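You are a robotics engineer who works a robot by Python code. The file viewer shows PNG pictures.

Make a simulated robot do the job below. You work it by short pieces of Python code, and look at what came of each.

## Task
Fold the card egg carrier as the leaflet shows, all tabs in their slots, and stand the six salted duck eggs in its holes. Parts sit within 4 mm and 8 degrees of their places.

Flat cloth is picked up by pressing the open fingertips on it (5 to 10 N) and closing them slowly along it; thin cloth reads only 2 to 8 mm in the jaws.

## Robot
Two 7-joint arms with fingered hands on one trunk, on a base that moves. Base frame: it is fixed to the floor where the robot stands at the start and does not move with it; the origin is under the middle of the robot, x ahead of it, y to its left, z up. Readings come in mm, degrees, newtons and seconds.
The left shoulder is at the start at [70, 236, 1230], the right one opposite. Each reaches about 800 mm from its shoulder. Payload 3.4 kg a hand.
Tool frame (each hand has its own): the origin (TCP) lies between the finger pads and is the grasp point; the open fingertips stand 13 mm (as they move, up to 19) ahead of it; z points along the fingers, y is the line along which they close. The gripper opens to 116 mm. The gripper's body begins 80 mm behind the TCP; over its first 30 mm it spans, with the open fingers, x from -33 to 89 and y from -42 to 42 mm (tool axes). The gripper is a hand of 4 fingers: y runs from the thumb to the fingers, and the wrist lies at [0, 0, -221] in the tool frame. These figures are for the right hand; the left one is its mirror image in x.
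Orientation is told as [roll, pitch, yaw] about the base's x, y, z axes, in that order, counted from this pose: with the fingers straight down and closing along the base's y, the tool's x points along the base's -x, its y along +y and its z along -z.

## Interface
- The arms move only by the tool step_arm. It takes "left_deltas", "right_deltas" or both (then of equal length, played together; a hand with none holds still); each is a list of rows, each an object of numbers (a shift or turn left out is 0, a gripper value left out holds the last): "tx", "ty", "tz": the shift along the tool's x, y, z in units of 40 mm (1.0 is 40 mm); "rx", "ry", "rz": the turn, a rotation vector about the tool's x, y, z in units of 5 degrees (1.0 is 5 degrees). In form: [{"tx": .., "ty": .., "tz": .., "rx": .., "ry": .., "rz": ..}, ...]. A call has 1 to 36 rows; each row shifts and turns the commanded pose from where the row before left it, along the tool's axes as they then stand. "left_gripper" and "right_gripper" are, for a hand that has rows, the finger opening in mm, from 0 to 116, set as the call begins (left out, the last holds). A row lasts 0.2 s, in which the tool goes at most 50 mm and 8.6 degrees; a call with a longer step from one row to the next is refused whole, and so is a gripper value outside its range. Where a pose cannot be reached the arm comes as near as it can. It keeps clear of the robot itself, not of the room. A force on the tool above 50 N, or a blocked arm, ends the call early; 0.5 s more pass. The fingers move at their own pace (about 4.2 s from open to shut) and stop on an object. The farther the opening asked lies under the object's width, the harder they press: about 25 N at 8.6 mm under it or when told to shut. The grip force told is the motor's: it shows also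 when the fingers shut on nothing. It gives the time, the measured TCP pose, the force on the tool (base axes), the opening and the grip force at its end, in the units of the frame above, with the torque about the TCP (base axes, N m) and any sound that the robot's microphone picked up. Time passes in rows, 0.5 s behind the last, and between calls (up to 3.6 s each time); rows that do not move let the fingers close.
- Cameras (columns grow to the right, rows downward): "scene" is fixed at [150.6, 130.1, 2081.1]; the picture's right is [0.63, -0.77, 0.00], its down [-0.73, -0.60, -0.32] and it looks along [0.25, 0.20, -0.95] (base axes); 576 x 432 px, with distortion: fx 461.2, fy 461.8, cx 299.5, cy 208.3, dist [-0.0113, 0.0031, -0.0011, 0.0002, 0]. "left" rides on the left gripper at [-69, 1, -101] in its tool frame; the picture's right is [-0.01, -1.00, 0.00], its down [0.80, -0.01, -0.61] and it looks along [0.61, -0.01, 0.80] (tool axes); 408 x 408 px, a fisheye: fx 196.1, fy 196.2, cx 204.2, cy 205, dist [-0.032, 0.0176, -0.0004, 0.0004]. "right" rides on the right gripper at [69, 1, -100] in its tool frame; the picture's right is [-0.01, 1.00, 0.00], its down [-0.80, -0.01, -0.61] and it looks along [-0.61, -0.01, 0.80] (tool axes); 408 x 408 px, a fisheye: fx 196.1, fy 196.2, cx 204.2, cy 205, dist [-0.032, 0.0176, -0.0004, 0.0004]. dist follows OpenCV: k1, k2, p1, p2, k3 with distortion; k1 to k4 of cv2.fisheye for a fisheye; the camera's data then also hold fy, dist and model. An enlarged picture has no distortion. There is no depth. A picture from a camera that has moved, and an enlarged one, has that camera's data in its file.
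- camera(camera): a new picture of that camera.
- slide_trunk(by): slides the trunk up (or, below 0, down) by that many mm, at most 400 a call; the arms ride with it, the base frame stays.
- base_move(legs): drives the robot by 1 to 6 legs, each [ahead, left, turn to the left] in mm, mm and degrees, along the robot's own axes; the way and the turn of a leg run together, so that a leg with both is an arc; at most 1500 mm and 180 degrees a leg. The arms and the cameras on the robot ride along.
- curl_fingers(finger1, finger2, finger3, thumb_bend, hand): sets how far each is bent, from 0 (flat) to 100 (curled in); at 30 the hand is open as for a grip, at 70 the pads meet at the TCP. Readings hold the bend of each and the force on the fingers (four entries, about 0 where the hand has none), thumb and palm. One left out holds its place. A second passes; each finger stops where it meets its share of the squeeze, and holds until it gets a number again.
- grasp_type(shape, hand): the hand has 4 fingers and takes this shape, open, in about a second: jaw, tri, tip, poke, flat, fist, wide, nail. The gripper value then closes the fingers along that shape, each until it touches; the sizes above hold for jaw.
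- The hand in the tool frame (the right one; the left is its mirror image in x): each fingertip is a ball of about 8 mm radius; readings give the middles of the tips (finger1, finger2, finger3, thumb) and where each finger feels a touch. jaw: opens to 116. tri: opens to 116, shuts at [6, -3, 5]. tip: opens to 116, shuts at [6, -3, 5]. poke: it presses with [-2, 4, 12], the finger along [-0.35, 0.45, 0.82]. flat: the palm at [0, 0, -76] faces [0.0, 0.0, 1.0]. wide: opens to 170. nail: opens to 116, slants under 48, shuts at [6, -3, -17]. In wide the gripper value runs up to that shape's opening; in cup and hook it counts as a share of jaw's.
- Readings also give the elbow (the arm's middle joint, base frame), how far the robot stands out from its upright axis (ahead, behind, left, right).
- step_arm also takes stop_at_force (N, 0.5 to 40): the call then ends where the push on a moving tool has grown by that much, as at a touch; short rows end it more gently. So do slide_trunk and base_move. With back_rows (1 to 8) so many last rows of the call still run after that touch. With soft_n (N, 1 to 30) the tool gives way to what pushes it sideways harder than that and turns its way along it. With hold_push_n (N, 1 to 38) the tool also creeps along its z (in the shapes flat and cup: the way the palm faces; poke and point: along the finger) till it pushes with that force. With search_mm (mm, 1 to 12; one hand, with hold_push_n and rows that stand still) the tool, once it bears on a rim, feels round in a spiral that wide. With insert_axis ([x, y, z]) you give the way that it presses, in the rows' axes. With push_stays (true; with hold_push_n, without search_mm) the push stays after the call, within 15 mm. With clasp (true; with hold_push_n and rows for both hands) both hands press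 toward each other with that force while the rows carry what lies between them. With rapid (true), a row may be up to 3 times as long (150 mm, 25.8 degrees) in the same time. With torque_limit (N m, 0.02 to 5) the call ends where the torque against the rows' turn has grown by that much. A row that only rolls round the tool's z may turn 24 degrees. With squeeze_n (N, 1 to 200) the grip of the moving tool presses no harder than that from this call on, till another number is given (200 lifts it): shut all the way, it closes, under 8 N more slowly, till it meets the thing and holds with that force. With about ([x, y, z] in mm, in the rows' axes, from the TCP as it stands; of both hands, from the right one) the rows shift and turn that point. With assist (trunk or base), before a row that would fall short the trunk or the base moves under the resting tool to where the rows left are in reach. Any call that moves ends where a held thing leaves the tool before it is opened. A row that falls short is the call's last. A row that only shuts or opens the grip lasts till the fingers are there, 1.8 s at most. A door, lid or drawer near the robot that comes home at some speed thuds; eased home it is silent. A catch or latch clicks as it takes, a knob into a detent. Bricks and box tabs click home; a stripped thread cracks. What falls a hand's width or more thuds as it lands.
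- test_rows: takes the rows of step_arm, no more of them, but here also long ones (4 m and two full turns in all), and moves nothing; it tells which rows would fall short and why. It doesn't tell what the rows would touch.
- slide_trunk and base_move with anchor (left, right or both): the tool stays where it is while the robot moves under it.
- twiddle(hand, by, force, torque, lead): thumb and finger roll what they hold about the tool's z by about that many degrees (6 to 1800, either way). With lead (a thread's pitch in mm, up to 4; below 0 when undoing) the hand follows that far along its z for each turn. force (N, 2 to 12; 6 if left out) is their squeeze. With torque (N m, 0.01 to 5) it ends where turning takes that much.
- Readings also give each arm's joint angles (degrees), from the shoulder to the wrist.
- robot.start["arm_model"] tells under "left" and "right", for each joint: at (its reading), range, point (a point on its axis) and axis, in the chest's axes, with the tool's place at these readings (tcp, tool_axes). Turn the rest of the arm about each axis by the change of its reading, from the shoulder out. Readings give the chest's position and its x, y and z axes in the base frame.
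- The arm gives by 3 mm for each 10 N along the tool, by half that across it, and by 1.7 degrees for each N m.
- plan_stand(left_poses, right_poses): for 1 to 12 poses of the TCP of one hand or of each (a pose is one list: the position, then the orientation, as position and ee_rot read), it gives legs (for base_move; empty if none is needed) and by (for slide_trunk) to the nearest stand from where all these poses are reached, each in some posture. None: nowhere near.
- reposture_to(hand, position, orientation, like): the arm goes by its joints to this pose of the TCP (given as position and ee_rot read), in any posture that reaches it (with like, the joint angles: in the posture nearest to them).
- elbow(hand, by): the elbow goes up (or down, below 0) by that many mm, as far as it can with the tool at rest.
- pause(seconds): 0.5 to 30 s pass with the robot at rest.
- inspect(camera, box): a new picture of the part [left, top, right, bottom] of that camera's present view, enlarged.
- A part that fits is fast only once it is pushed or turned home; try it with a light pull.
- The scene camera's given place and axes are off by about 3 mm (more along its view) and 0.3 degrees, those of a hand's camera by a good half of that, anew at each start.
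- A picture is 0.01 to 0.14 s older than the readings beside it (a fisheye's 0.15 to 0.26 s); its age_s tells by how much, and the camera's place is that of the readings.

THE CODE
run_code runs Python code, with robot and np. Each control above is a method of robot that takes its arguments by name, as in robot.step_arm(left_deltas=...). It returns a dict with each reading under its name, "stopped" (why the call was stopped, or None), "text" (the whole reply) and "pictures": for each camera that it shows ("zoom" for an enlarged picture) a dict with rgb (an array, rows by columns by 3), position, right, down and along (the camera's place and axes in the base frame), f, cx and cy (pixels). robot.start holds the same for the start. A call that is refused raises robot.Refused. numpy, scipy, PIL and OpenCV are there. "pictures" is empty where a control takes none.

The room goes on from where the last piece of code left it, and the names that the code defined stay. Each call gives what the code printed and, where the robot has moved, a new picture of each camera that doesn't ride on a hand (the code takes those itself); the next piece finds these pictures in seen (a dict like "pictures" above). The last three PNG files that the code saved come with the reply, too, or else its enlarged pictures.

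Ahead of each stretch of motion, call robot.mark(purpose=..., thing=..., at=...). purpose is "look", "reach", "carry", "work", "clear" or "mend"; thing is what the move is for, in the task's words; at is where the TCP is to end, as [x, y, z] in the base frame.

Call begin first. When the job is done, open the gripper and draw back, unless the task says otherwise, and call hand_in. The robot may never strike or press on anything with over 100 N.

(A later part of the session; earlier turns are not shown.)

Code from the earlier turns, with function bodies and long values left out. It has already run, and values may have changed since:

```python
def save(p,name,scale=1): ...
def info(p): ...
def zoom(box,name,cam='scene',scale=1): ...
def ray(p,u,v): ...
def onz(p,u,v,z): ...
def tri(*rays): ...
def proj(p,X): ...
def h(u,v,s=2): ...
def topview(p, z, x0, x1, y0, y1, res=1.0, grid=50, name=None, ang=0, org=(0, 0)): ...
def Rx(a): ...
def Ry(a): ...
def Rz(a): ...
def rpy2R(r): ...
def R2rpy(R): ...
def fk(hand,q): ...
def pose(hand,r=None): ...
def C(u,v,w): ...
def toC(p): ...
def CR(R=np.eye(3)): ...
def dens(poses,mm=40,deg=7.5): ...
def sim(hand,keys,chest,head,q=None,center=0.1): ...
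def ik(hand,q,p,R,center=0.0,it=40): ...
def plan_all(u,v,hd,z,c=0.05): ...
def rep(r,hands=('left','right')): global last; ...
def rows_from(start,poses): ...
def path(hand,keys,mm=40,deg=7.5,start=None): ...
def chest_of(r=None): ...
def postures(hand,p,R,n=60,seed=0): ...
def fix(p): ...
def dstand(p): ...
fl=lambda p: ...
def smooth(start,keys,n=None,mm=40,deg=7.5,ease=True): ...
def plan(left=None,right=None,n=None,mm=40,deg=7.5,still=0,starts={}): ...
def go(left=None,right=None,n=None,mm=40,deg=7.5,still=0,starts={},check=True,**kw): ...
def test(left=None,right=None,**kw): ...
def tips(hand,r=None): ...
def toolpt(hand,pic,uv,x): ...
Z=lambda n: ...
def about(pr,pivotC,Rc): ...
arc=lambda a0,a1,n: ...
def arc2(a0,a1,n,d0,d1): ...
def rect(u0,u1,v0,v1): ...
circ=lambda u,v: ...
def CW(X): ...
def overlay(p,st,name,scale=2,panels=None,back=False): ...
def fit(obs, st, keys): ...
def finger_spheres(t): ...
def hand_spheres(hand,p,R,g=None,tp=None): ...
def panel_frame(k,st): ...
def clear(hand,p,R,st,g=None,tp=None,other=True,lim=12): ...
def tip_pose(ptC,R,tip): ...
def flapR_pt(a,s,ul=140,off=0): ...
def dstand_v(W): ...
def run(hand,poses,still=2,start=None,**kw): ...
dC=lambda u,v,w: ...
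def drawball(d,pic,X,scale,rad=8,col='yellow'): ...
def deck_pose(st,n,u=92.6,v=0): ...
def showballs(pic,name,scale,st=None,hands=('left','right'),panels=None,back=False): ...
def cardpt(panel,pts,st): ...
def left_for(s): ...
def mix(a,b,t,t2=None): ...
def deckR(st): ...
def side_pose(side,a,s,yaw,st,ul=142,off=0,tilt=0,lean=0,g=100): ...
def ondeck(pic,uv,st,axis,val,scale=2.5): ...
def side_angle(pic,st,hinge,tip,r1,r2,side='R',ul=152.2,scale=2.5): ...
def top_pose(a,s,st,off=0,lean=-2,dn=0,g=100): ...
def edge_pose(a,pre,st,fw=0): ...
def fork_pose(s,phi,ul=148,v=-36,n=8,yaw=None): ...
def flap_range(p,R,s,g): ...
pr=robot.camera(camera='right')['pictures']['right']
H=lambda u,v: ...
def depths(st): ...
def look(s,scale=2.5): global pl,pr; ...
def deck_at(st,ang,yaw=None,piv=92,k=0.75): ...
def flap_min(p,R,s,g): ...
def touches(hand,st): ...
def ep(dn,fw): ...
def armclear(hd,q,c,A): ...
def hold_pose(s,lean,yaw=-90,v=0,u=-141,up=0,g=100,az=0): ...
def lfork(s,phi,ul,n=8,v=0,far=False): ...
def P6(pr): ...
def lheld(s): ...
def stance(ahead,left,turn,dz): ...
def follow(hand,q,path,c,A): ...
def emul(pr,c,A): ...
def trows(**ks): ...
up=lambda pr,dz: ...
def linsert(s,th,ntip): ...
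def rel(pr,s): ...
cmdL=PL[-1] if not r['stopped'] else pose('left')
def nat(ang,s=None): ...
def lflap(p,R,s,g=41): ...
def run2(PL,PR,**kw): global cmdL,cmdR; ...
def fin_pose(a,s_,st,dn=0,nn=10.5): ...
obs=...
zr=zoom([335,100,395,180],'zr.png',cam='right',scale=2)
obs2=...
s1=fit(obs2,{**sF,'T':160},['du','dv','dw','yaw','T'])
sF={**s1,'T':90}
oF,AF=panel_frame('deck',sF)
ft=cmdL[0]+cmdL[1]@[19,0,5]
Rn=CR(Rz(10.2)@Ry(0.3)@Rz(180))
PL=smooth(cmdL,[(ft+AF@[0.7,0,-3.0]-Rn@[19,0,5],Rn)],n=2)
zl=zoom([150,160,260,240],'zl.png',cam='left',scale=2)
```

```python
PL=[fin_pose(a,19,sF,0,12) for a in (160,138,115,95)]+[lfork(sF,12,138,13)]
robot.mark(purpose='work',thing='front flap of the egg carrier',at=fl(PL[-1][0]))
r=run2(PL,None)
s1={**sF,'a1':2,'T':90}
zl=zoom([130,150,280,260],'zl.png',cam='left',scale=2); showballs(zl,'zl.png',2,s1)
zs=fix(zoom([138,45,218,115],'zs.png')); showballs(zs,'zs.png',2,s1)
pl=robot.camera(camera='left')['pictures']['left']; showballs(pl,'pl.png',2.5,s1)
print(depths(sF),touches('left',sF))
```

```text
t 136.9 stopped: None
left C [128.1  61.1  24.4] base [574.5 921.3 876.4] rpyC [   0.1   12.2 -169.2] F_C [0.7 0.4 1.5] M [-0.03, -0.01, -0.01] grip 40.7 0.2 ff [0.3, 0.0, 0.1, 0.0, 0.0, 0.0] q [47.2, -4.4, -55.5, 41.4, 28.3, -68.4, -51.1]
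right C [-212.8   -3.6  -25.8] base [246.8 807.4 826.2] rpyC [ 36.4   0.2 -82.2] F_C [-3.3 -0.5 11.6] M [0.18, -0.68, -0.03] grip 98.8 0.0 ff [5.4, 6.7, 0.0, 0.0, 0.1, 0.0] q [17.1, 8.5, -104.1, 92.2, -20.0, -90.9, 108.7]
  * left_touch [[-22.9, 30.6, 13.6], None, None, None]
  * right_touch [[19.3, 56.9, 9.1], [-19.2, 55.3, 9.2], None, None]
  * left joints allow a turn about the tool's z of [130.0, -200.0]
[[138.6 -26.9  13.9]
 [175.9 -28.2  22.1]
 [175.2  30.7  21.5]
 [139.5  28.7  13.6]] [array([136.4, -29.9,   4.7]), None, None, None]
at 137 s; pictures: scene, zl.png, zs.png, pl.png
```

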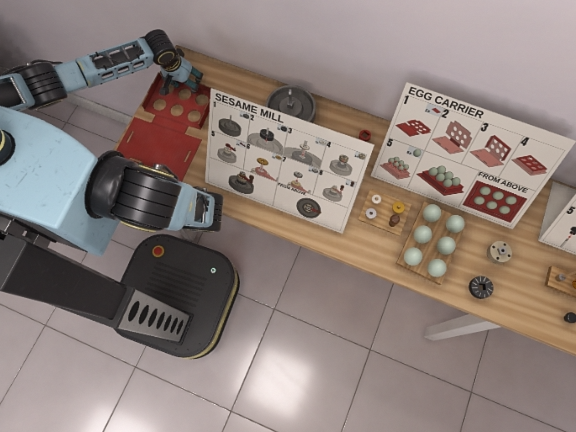

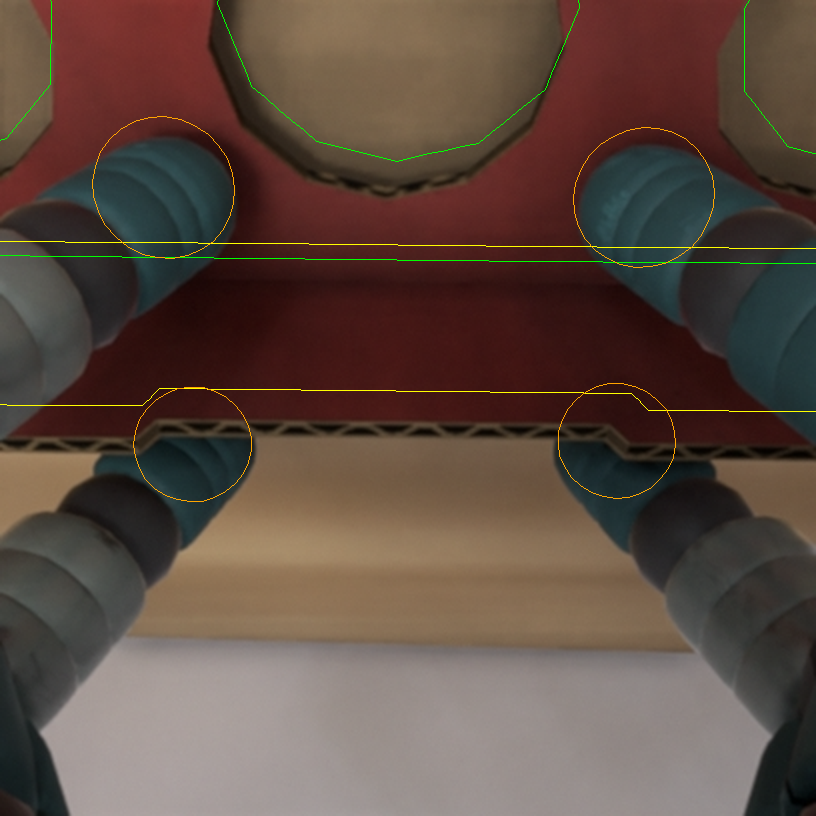

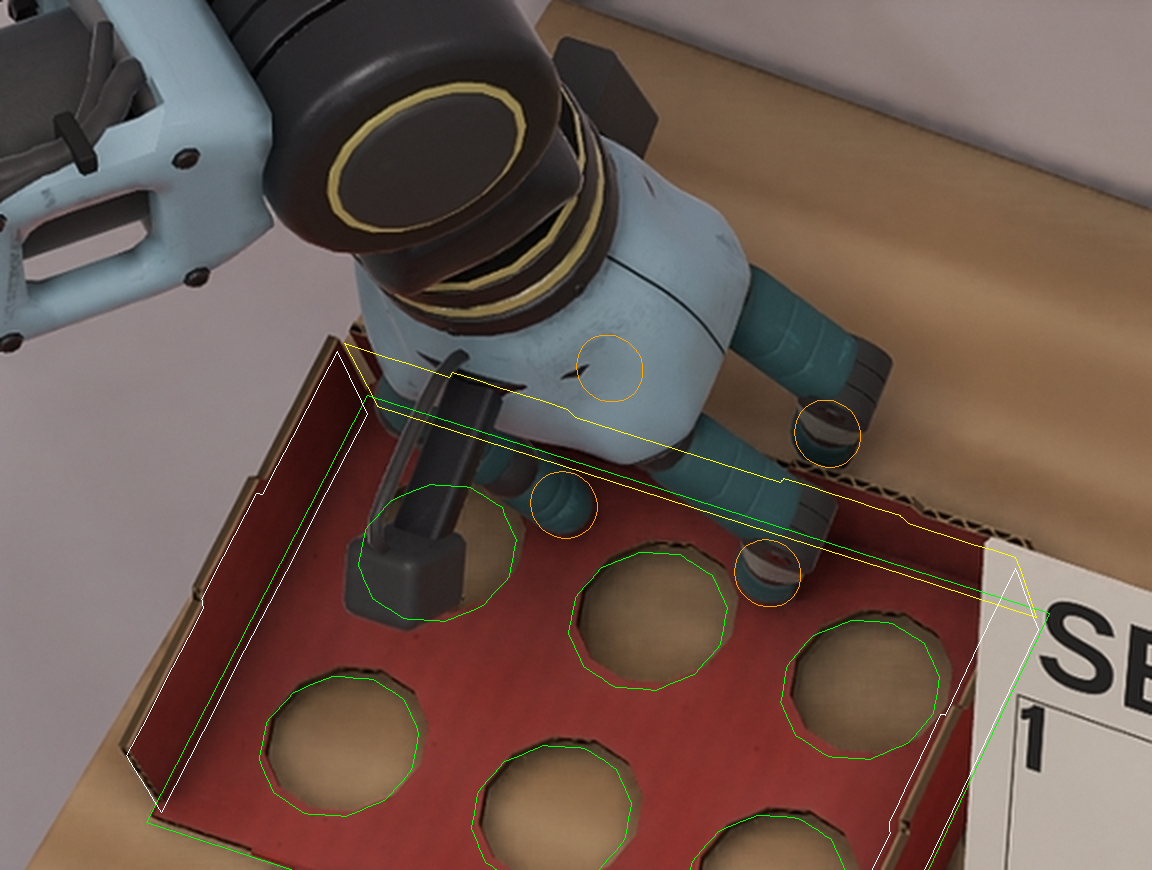

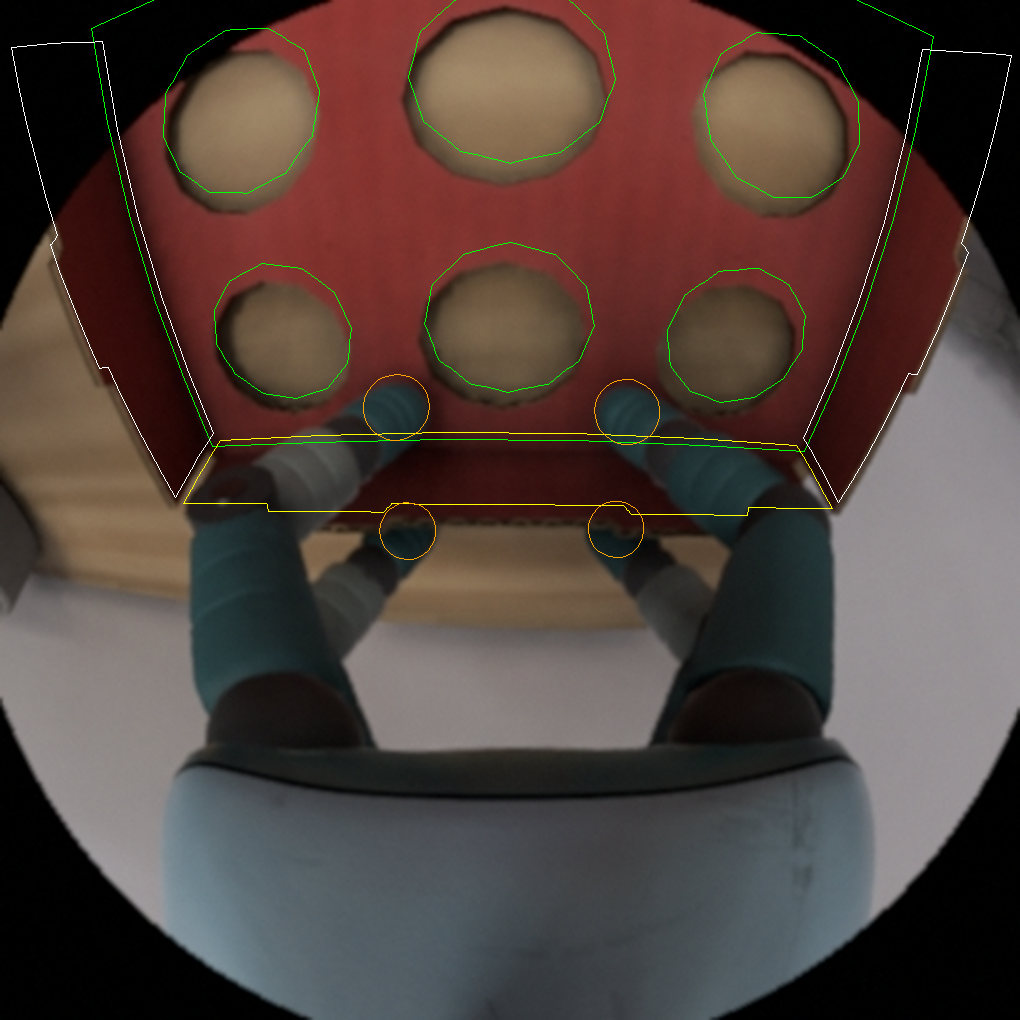

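```python
obsL=[(zl,h(160,420),'T',(183.7,-29,0)),(zl,h(608,426),'T',(183.7,29,0)),(zl,h(388,197),'deck',(141,0,0)),(zl,h(208,45),'deck',(121.3,-19.7,0)),(zl,h(387,284),'deck',(155.1,0,0)),
(pl,H(505,7),'deck',(44.2,0,0)),(pl,H(503,185),'deck',(83.6,0,0)),(pl,H(403,96),'deck',(63.9,-19.7,0)),(pl,H(607,96),'deck',(63.9,19.7,0)),(pl,H(503,262),'deck',(101.6,0,0))]
obsS=[(zs,h(653,613),'deck',(121.3,0,0)),(zs,h(866,681),'deck',(121.3,-57.4,0)),(zs,h(346,738),'deck',(63.9,57.4,0)),(zs,h(557,808),'deck',(63.9,0,0)),(zs,h(922,511),'T',(183.7,-60,0)),(zs,h(1031,549),'T',(183.7,-90,0)),(zs,h(351,328),'T',(183.7,90,0))]
s1=fit(obsL,{**sF,'a1':-2,'a2':4,'T':90},['du','dv','dw','yaw','a2','T'])
s2=fit(obsS,s1,['du','dv','yaw','T'])
s3=fit(obsL+obsS,s1,['du','dv','dw','yaw','a2','T'])
zr=zoom([335,100,395,180],'zr.png',cam='right',scale=2); showballs(zr,'zr2.png',2,s3,panels=['T','L'])
```

```text
{'du': -20.0, 'dv': 30.9, 'dw': 4.2, 'yaw': 10.7, 'a2': 3.5, 'T': 85.8} res mm [-1.7  0.6  1.6  0.3 -0.2 -0.8  0.4 -0.2 -0.  -1.1 -0.  -0.4  0.1 -0.  -0.2  1.  -0.   1.   0.1  0.2]
{'du': -22.5, 'dv': 31.4, 'yaw': 10.6, 'T': 86.2} res mm [ 0.7  0.3  0.4  0.6 -0.  -0.1  0.3 -0.1 -2.1 -0.4 -1.1 -0.8  1.7  0.6]
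{'du': -21.0, 'dv': 31.3, 'dw': 2.8, 'yaw': 10.5, 'a2': 4.7, 'T': 88.3} res mm [-2.4 -0.3  2.3 -0.4 -0.1 -1.   0.3 -0.9 -0.  -1.   0.5 -1.2  0.5 -1.   0.2 -0.1  0.3  0.2  0.3 -0.7  1.5 -1.1  1.2 -0.7  1.2 -0.9  1.4 -0.8 -2.  -0.8 -1.
 -1.2  1.7  0. ]
at 137 s; pictures: zr.png, zr2.png
```

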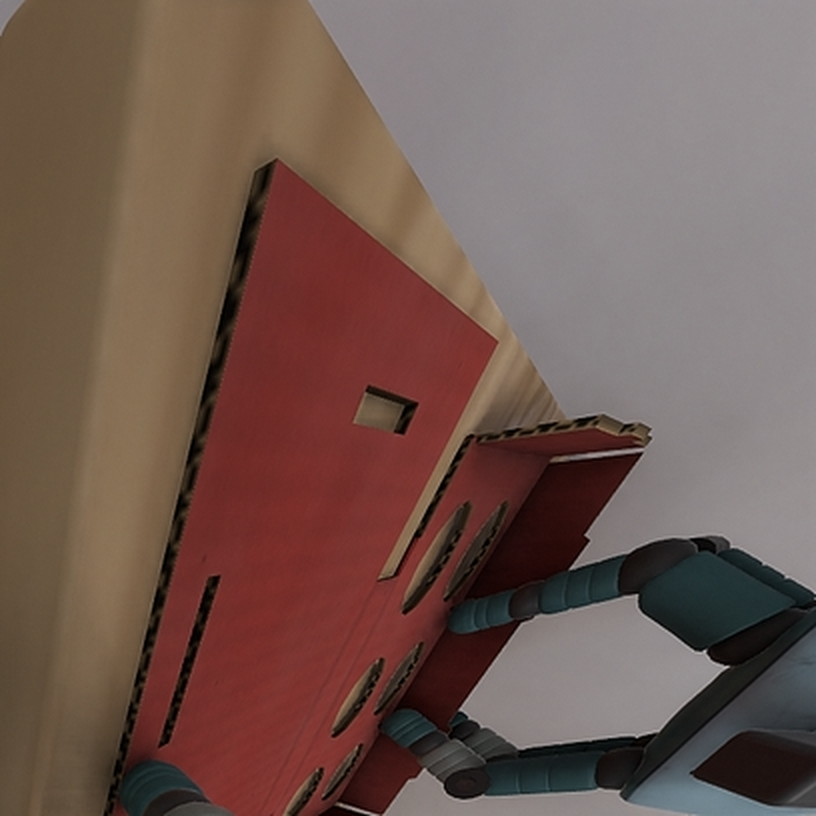

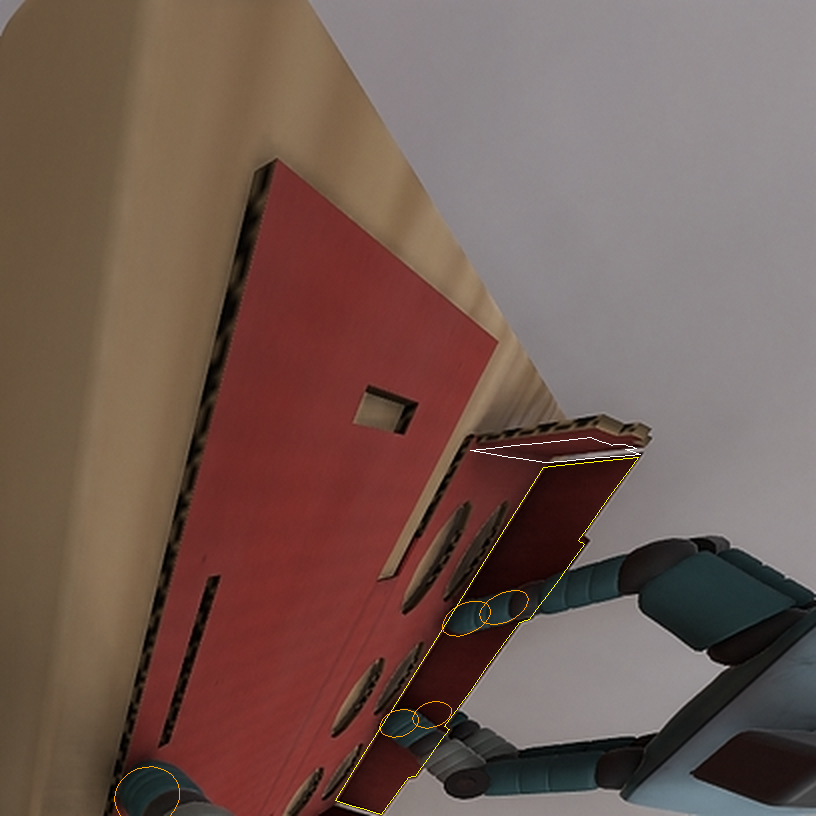

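```python
sG={**sF,'du':-21.5,'dv':31,'dw':1.5,'yaw':10.5,'T':87,'L':91,'R':90.5,'a1':45,'a2':6}
def lcard(u,w,phi,v=0,s=None):
    s=s or sG; R=CR(Rz(s['yaw'])@Ry(-phi)@Rz(180)); return (CW(cardpt('base',[u,v,w],s))[0]-R@[-19,0,5],R)
kU=[lfork(nat(15,sG),12,135,9),lfork(nat(32,sG),10,133,13),lcard(82,138,6),lcard(84,158,4),lcard(104,163,2)]
PL=smooth(cmdL,kU,n=9)
for i,(p,R) in enumerate(PL):
    ok=[a for a in np.arange(0,62,1.0) if all(v[0]>-0.5 for k,v in clear('left',p,R,nat(a,sG),41,other=None).items())]
    print(i,np.round(toC(p)),ok[:1],ok[-1:],len(ok))
robot.mark(purpose='reach',thing='deck of the egg carrier',at=fl(lcard(122,105,0)[0]))
r=run2(PL,None)
s1=nat(50,sG); look(s1); zs=fix(zoom([118,40,228,130],'zs.png')); showballs(zs,'zs.png',2,s1)
```

```text
0 [124.  58.  43.] [np.float64(0.0)] [np.float64(11.0)] 12
1 [118.  57.  61.] [np.float64(0.0)] [np.float64(54.0)] 23
2 [107.  55.  77.] [np.float64(0.0)] [np.float64(61.0)] 33
3 [98. 53. 94.] [np.float64(0.0)] [np.float64(61.0)] 40
4 [ 89.  51. 111.] [np.float64(0.0)] [np.float64(61.0)] 44
5 [ 80.  50. 129.] [np.float64(0.0)] [np.float64(45.0)] 46
6 [ 77.  49. 148.] [np.float64(0.0)] [np.float64(48.0)] 49
7 [ 80.  50. 167.] [np.float64(0.0)] [np.float64(61.0)] 62
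8 [ 99.  53. 170.] [np.float64(0.0)] [np.float64(61.0)] 62
t 139.2 stopped: None
left C [101.3  55.7 169.6] base [ 548.8  912.  1021.6] rpyC [   0.2    2.1 -169.1] F_C [-1.   0.1  0.2] M [0.01, 0.02, 0.01] grip 40.7 0.2 ff [0.0, 0.0, 0.0, 0.0, 0.0, 0.1] q [53.8, 2.0, -50.4, 65.2, 39.0, -100.1, -47.0]
right C [-212.3   -3.6  -24. ] base [247.3 807.4 828. ] rpyC [ 36.4   0.3 -82.2] F_C [-1.4  0.  13.9] M [0.18, -0.71, 0.01] grip 98.5 0.1 ff [7.1, 6.8, 0.0, 0.0, 0.0, 0.1] q [17.1, 8.5, -104.2, 92.1, -20.3, -91.0, 108.8]
  * right_touch [[19.6, 54.9, 8.9], [-19.0, 54.3, 9.5], None, None]
  * left joints allow a turn about the tool's z of [130.0, -180.0]
at 139 s; pictures: scene, pl.png, pr.png, zs.png
```

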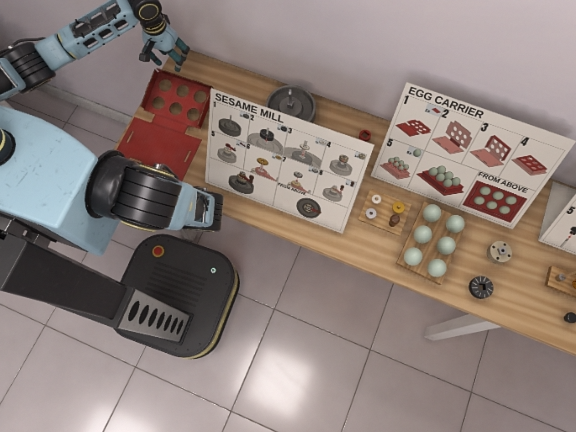

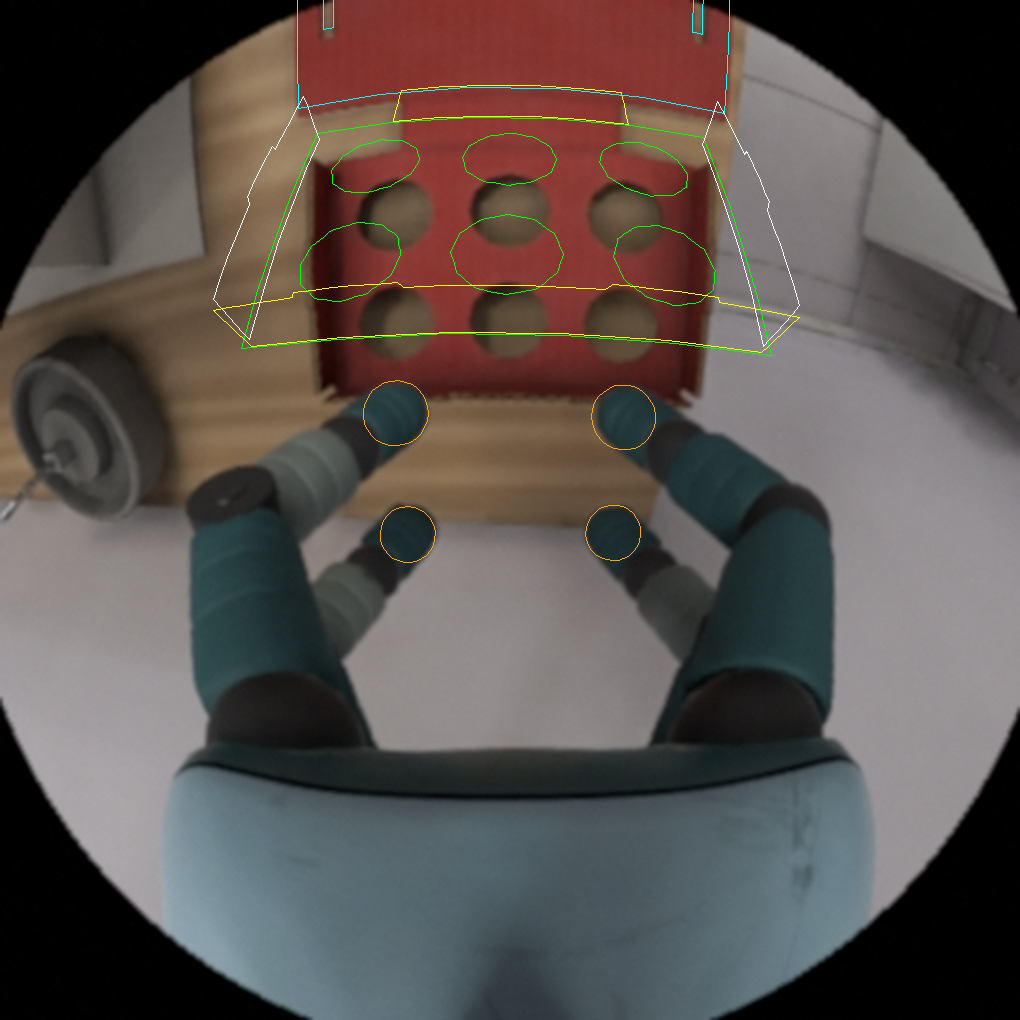

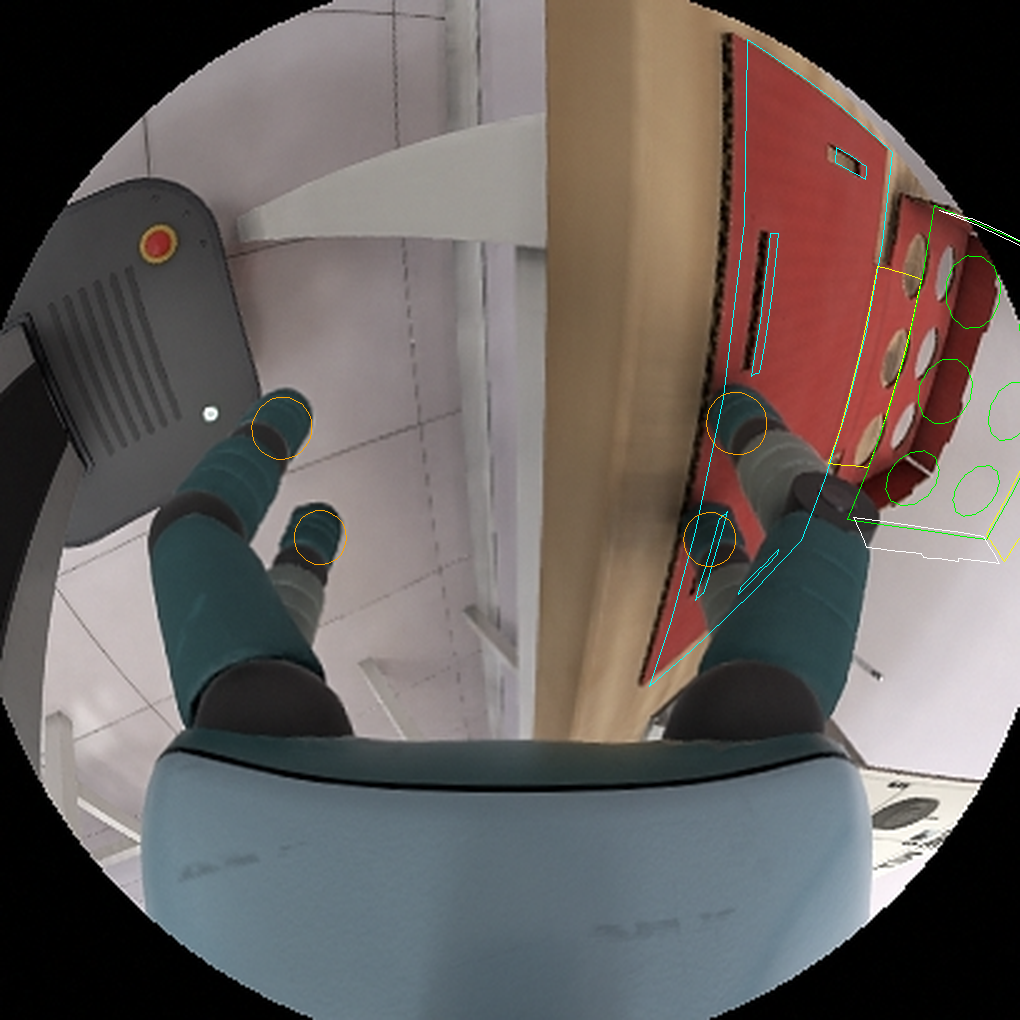

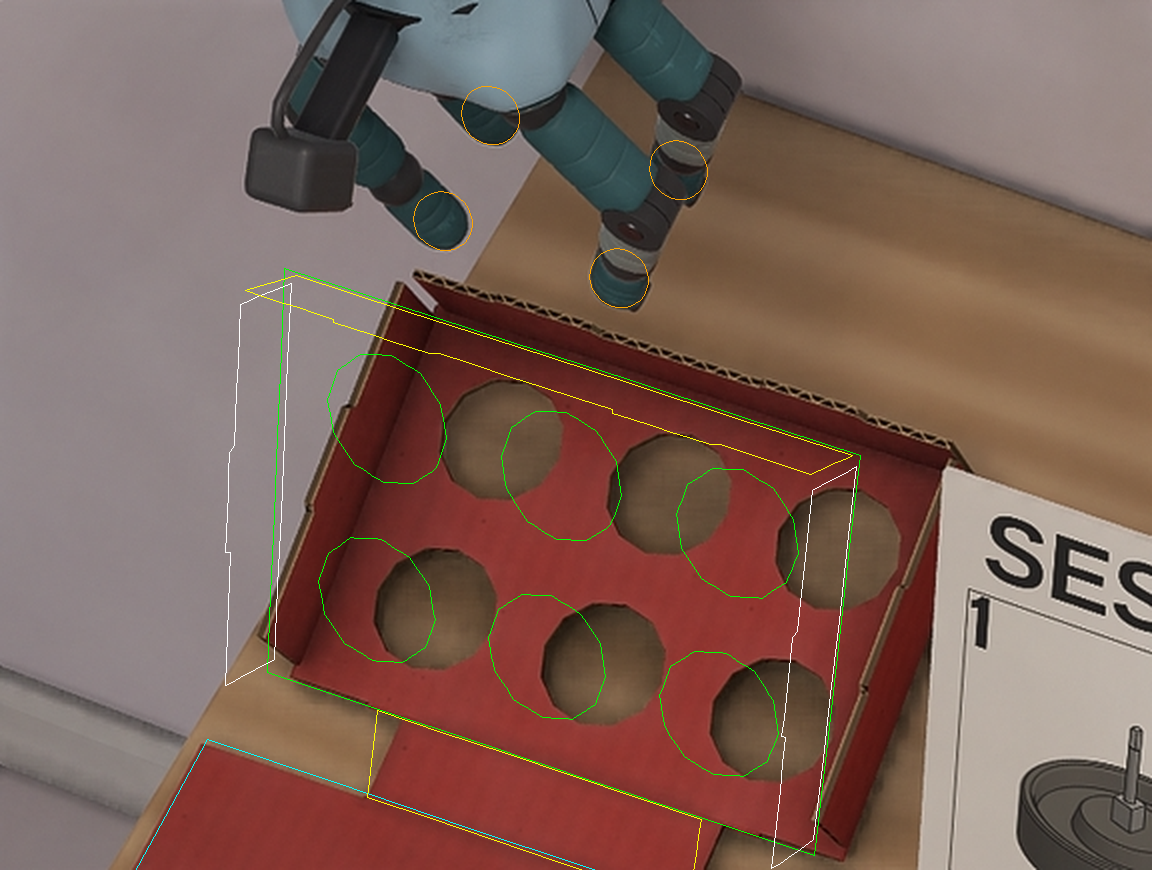

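```python
zl=zoom([110,30,300,180],'zl.png',cam='left',scale=2)
obs=[(zs,h(502,439),'deck',(121.3,57.4,0)),(zs,h(669,494),'deck',(121.3,0,0)),(zs,h(838,549),'deck',(121.3,-57.4,0)),(zs,h(435,609),'deck',(63.9,57.4,0)),(zs,h(603,664),'deck',(63.9,0,0)),(zs,h(201,742),'base',(0,111,0)),(zs,h(415,276),'T',(183.7,90,0)),(zs,h(948,448),'T',(183.7,-90,0)),
(pl,H(510,210),'deck',(63.9,0,0)),(pl,H(509,322),'deck',(121.3,0,0)),(pl,H(396,324),'deck',(121.3,-57.4,0)),(pl,H(622,326),'deck',(121.3,57.4,0)),(pl,H(299,115),'base',(0,-111,0)),(pl,H(724,119),'base',(0,111,0)),(pr,H(735,34),'base',(-145.3,111,0)),(pr,H(643,684),'base',(-145.3,-111,0))]
sG=fit(obs,{**sG,'a1':15,'a2':3},['du','dv','dw','yaw','a1','a2','T']); d0=sG['a1']+sG['a2']
showballs(zl,'zl.png',2,sG,back='both',panels=['T','deck'])
def corner_pose(s,phi,below,pre):
    R=CR(Rz(s['yaw'])@Ry(-phi)@Rz(180)); E=CW(cardpt('deck',[156.5,0,-1.4],s))[0]
    return (E+R@[9.6-pre,0,below]-R@[-19,0,5],R)
for phi in (4,7,10,13):
    k=corner_pose(sG,phi,10,-5); k0=(k[0]+k[1]@[4,0,-55],k[1])
    print(phi,toC(k[0]),trows(left=[k0,k,corner_pose(nat(30,sG),phi-3,10,1),corner_pose(nat(50,sG),0,8,0)]))
```

```text
{'du': -18.8, 'dv': 32.4, 'dw': -1.2, 'yaw': 10.8, 'a1': 9.7, 'a2': 3.8, 'T': 92.5} res mm [ 1.  -1.1  0.6 -1.7 -0.  -2.   1.8 -1.9  1.1 -2.1  3.7 -1.7  0.6  0.6 -0.1 -0.5  0.9 -3.5  0.8 -5.3  1.3 -5.1  0.4 -5.   2.  -0.6 -0.1 -0.5  1.8  2.1  3.5
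 -2.6]
4 [164.4  67.2  29.5] left hand would fall short: row 1, 2, 3 (row 1: the arm is stretched; short by 13.0 mm and 0.0 degrees; another posture of the arm reaches the last pose; with assist the robot looks for a place from which the rows are in reach)
left 
7 [164.4  67.2  31.2] left hand would fall short: row 2 (row 2: the arm is stretched; short by 46.0 mm and 0.0 degrees; another posture of the arm reaches the last pose; with assist the robot looks for a place from which the rows are in reach)
left 
10 [164.4  67.2  33. ] left hand would fall short: row 2 (row 2: the arm is stretched; short by 25.0 mm and 0.0 degrees; another posture of the arm reaches the last pose; with assist the robot looks for a place from which the rows are in reach)
left 
13 [164.4  67.2  34.8] every row is in reach
left
at 139 s; pictures: scene, zl.png
```

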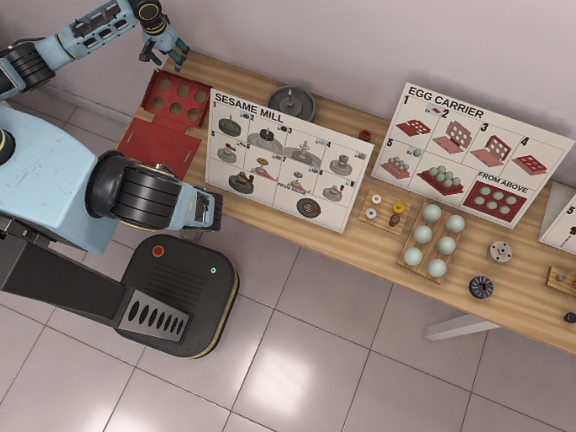

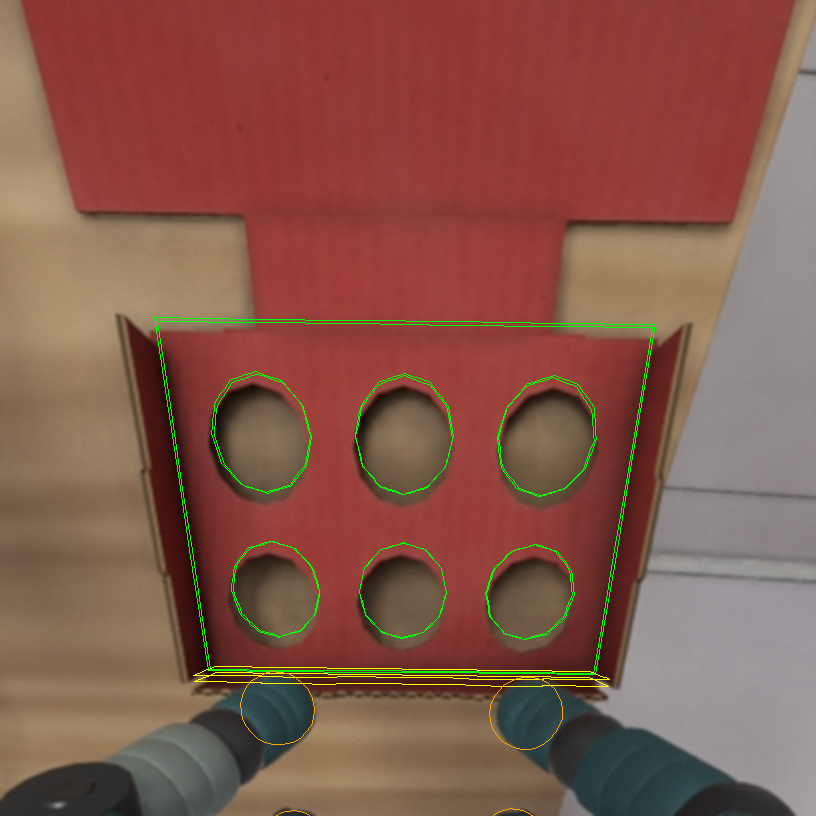

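```python
sS=fit([o for o in obs if o[0] is zs],{**sG,'dw':1},['du','dv','yaw','a1','T'])
oL=[(zl,h(78,211),'base',(0,-111,0)),(zl,h(732,220),'base',(0,111,0)),(zl,h(244,214),'base',(0,-55,0)),(zl,h(567,219),'base',(0,55,0)),(zl,h(404,446),'deck',(63.9,0,0)),(zl,h(402,602),'deck',(121.3,0,0)),(zl,h(275,600),'deck',(121.3,-57.4,0)),(zl,h(531,603),'deck',(121.3,57.4,0)),(zl,h(260,444),'deck',(63.9,-57.4,0)),(zl,h(547,448),'deck',(63.9,57.4,0)),(zl,h(150,331),'deck',(29,-93,0)),(zl,h(659,338),'deck',(29,93,0))]
sL=fit(oL,{**sG,'dw':1},['du','dv','yaw','a1','a2'])
zl=zoom([110,30,300,180],'zl.png',cam='left',scale=2); showballs(zl,'zl.png',2,sL)
zs=fix(zoom([118,40,228,130],'zs.png')); showballs(zs,'zs.png',2,sL)
zr=zoom([335,100,395,180],'zr.png',cam='right',scale=2); showballs(zr,'zr.png',2,sL)
print({k:v for k,v in zl.items() if k!='rgb'}); print(toC(cmdL[0]))
```

```text
{'du': -21.8, 'dv': 31.8, 'yaw': 10.6, 'a1': 9.1, 'T': 88.6} res mm [-0.1  0.7 -0.5  0.3 -1.1  0.1  0.2 -0.3 -0.4 -0.4  1.6 -0.4  0.5  0.3 -0.3 -0.2]
{'du': -16.3, 'dv': 32.7, 'yaw': 10.7, 'a1': 10.4, 'a2': 2.4} res mm [ 2.2  1.5 -2.   1.5  0.8  1.  -0.6  0.8 -0.1 -0.7  0.2 -1.1  0.  -0.9 -0.7 -0.9  0.2 -0.6 -0.1 -0.8  1.8 -2.5 -1.9 -2.7]
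{'position': array([ 479.6,  888.3, 1120. ]), 'right': array([-0.3,  0.9, -0. ]), 'down': array([0.7, 0.3, 0.6]), 'along': array([ 0.6,  0.2, -0.8]), 'f': 256.9, 'cx': 201.6, 'cy': 408.5, 'age_s': 0.243}
[ 99.3  53.4 170.2]
at 139 s; pictures: zl.png, zs.png, zr.png
```

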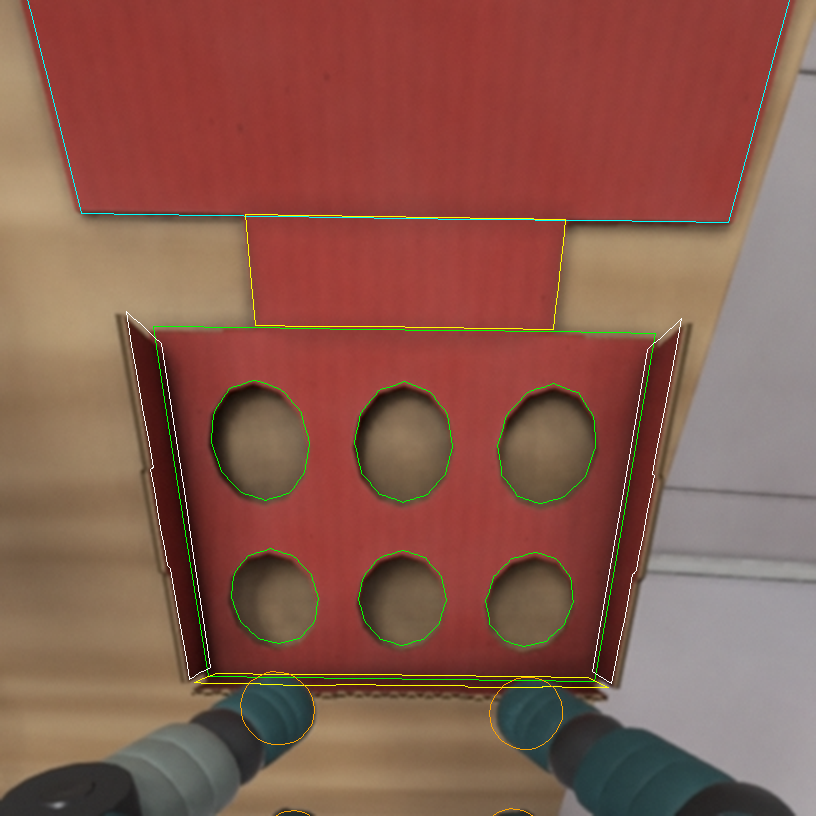

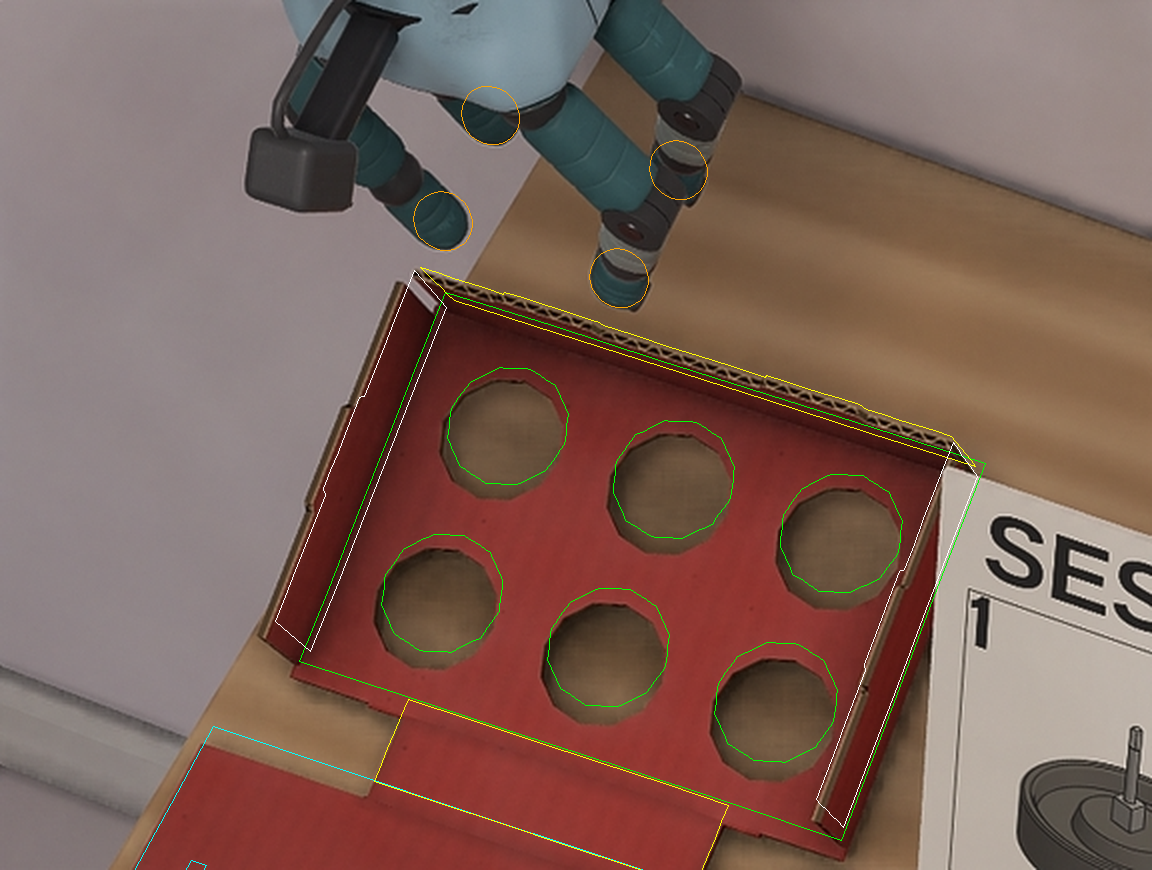

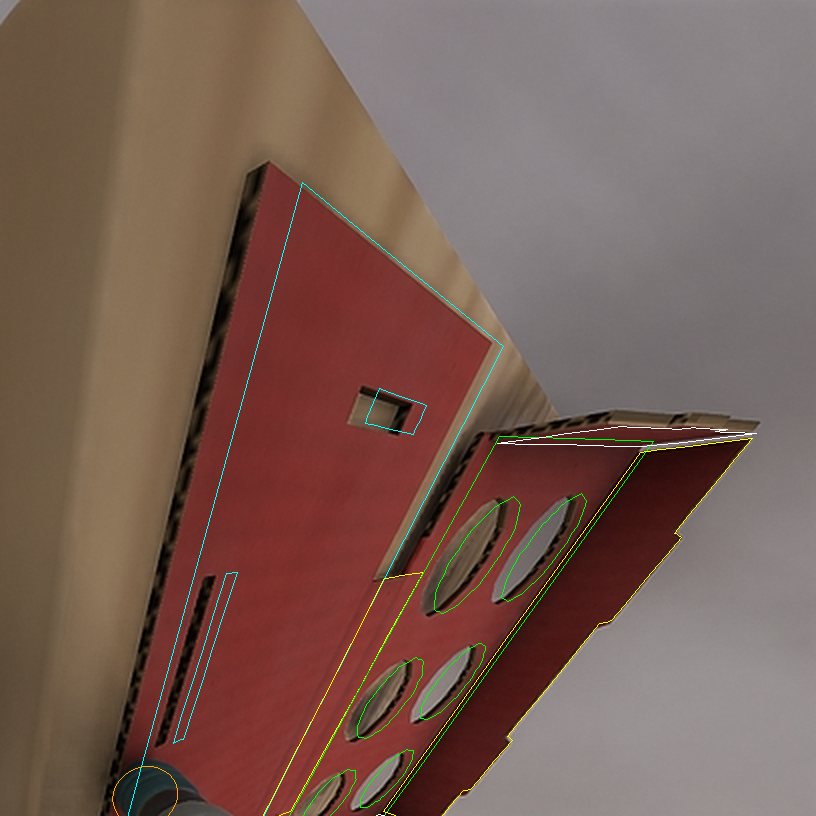

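```python
sG={**sS,'du':-21.5,'dv':31.8,'yaw':10.6,'dw':1,'T':88}
def up_state(th):
    a2=min(th*0.24+0.7,30); a1=th-a2
    if a1>88: a1=88; a2=th-88
    return {**sG,'a1':a1,'a2':a2}
kA=corner_pose(up_state(13),12.5,9,-3.5)
PA=smooth(cmdL,[(kA[0]+kA[1]@[4,0,-70],CR(Rz(10.6)@Ry(-10)@Rz(180))),(kA[0]+kA[1]@[2,0,-35],kA[1]),kA],n=7)
PU=[corner_pose(up_state(th),phi,b,pre) for th,phi,b,pre in ((13,12.3,9,0.5),(14.5,12,9,2.5),(19,11,9,2.5),(26,9,9,2.3),(34,7,9,2),(43,4,9,1.5),(53,2,11,1),(65,0,18,0.5),(78,-2,28,0),(91,-3,39,0))]
PV=[lfork(up_state(th),phi,ul,n) for th,phi,ul,n in ((103,-4,114,-10.5),(114,-4,112.5,-8.5),(124,-4,111.6,-7.9),(134,-3,111.6,-7.9),(144,-3,111.6,-7.9),(153,-2,111.6,-7.9),(161,-2,111.6,-7.9),(167,-1,111.6,-7.9),(171,-1,111.6,-7.9))]
for p,R in PA: print(np.round(toC(p)),clear('left',p,R,up_state(13),20,other=None,lim=10))
print([np.round(toC(p)).tolist() for p,R in PU+PV])
print(trows(left=PA+PU+PV)); print(robot.test_rows(left_deltas=rows_from(cmdL,PA+PU+PV))['text'])
print(clear('left',*lfork(up_state(180),0,111.6,-7.9),up_state(180),3,lim=20))
```

```text
[116.  57. 157.] {}
[131.  60. 141.] {}
[143.  62. 122.] {}
[150.  64. 101.] {}
[154.  65.  80.] {'T': (7.2, 'f3tip')}
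[157.  65.  58.] {'T': (3.9, 'f0d')}
[160.  66.  36.] {'deck': (5.0, 'f3d'), 'T': (1.0, 'f0d'), 'table': (20.7, 'f0tip')}
[[157.0, 65.0, 35.0], [154.0, 65.0, 38.0], [151.0, 64.0, 49.0], [144.0, 63.0, 65.0], [135.0, 61.0, 83.0], [121.0, 58.0, 100.0], [103.0, 55.0, 115.0], [78.0, 50.0, 124.0], [47.0, 45.0, 125.0], [13.0, 38.0, 119.0], [-7.0, 35.0, 116.0], [-28.0, 31.0, 111.0], [-42.0, 28.0, 104.0], [-54.0, 26.0, 96.0], [-64.0, 24.0, 86.0], [-72.0, 22.0, 76.0], [-77.0, 21.0, 65.0], [-80.0, 21.0, 58.0], [-82.0, 21.0, 52.0]]
every row is in reach
left 
left hand would fall short: row 7 (row 7: the arm is stretched; short by 3.0 mm and 0.0 degrees; another posture of the arm reaches the last pose; with assist the robot looks for a place from which the rows are in reach)
left fingertips at the last pose, as now bent (base frame): [[364.0, 818.0, 899.0], [400.0, 830.0, 899.0], [381.0, 884.0, 899.0], [347.0, 871.0, 899.0]]
{'deck': (-2.9, 'f0tip'), 'table': (28.1, 'f0tip'), 'other': (52.8, 'f3tip')}
at 139 s; pictures: scene
```

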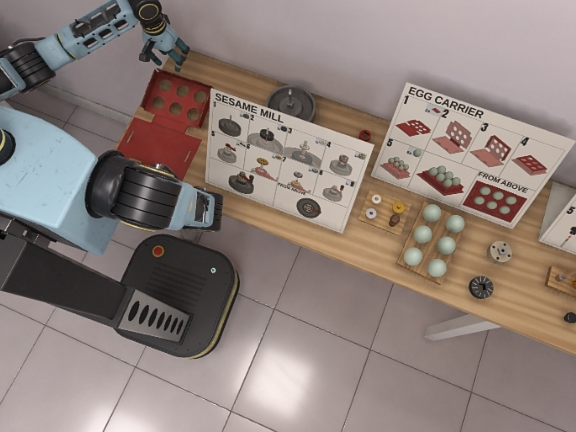

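```python
t=trows(left=[up(k,40) for k in PA[2:]+PU+PV+[lfork(up_state(180),0,111.6,-4)]]); print(t)
assert 'every row' in t
robot.mark(purpose='reach',thing='deck of the egg carrier',at=fl(kA[0]))
pRb=pose('right')[0]
r=robot.slide_trunk(by=-40,anchor='right'); rep(r); print(r['text'].split('\n')[-1], r['chest position'])
cmdL=(cmdL[0]-[0,0,40],cmdL[1]); print(toC(cmdL[0]))
zr=zoom([240,130,340,230],'zr.png',cam='right',scale=2); showballs(zr,'zr.png',2,sG,panels=['base'])
zs=fix(zoom([118,40,228,130],'zs.png')); showballs(zs,'zs.png',2,up_state(13))
```

```text
every row is in reach
left 
t 140.6 stopped: None
left C [ 98.2  55.6 131. ] base [545.8 911.5 983. ] rpyC [   0.1    2.3 -169.1] F_C [-0.6 -0.5  0.2] M [0.0, 0.02, 0.01] grip 40.7 0.0 ff [0.0, 0.1, 0.0, 0.0, 0.0, 0.0] q [53.7, 2.1, -50.6, 65.6, 39.1, -100.0, -46.7]
right C [-212.5   -3.6  -24.1] base [247.1 807.4 827.9] rpyC [ 36.4   0.2 -82.2] F_C [-1.4 -0.7 15.2] M [0.19, -0.73, 0.02] grip 98.8 0.1 ff [6.9, 7.8, 0.0, 0.0, 0.1, 0.0] q [18.9, 9.8, -103.8, 100.9, -18.9, -97.6, 106.0]
  * right_touch [[18.9, 54.7, 8.8], [-18.6, 55.2, 8.3], None, None]
chest axes: [[0.9376, 0.3477, -0.0008], [-0.3477, 0.9376, 0.0001], [0.0008, 0.0002, 1.0]] [52.4, 701.0, 1310.2]
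[ 99.3  53.4 130.2]
at 141 s; pictures: scene, zr.png, zs.png
```

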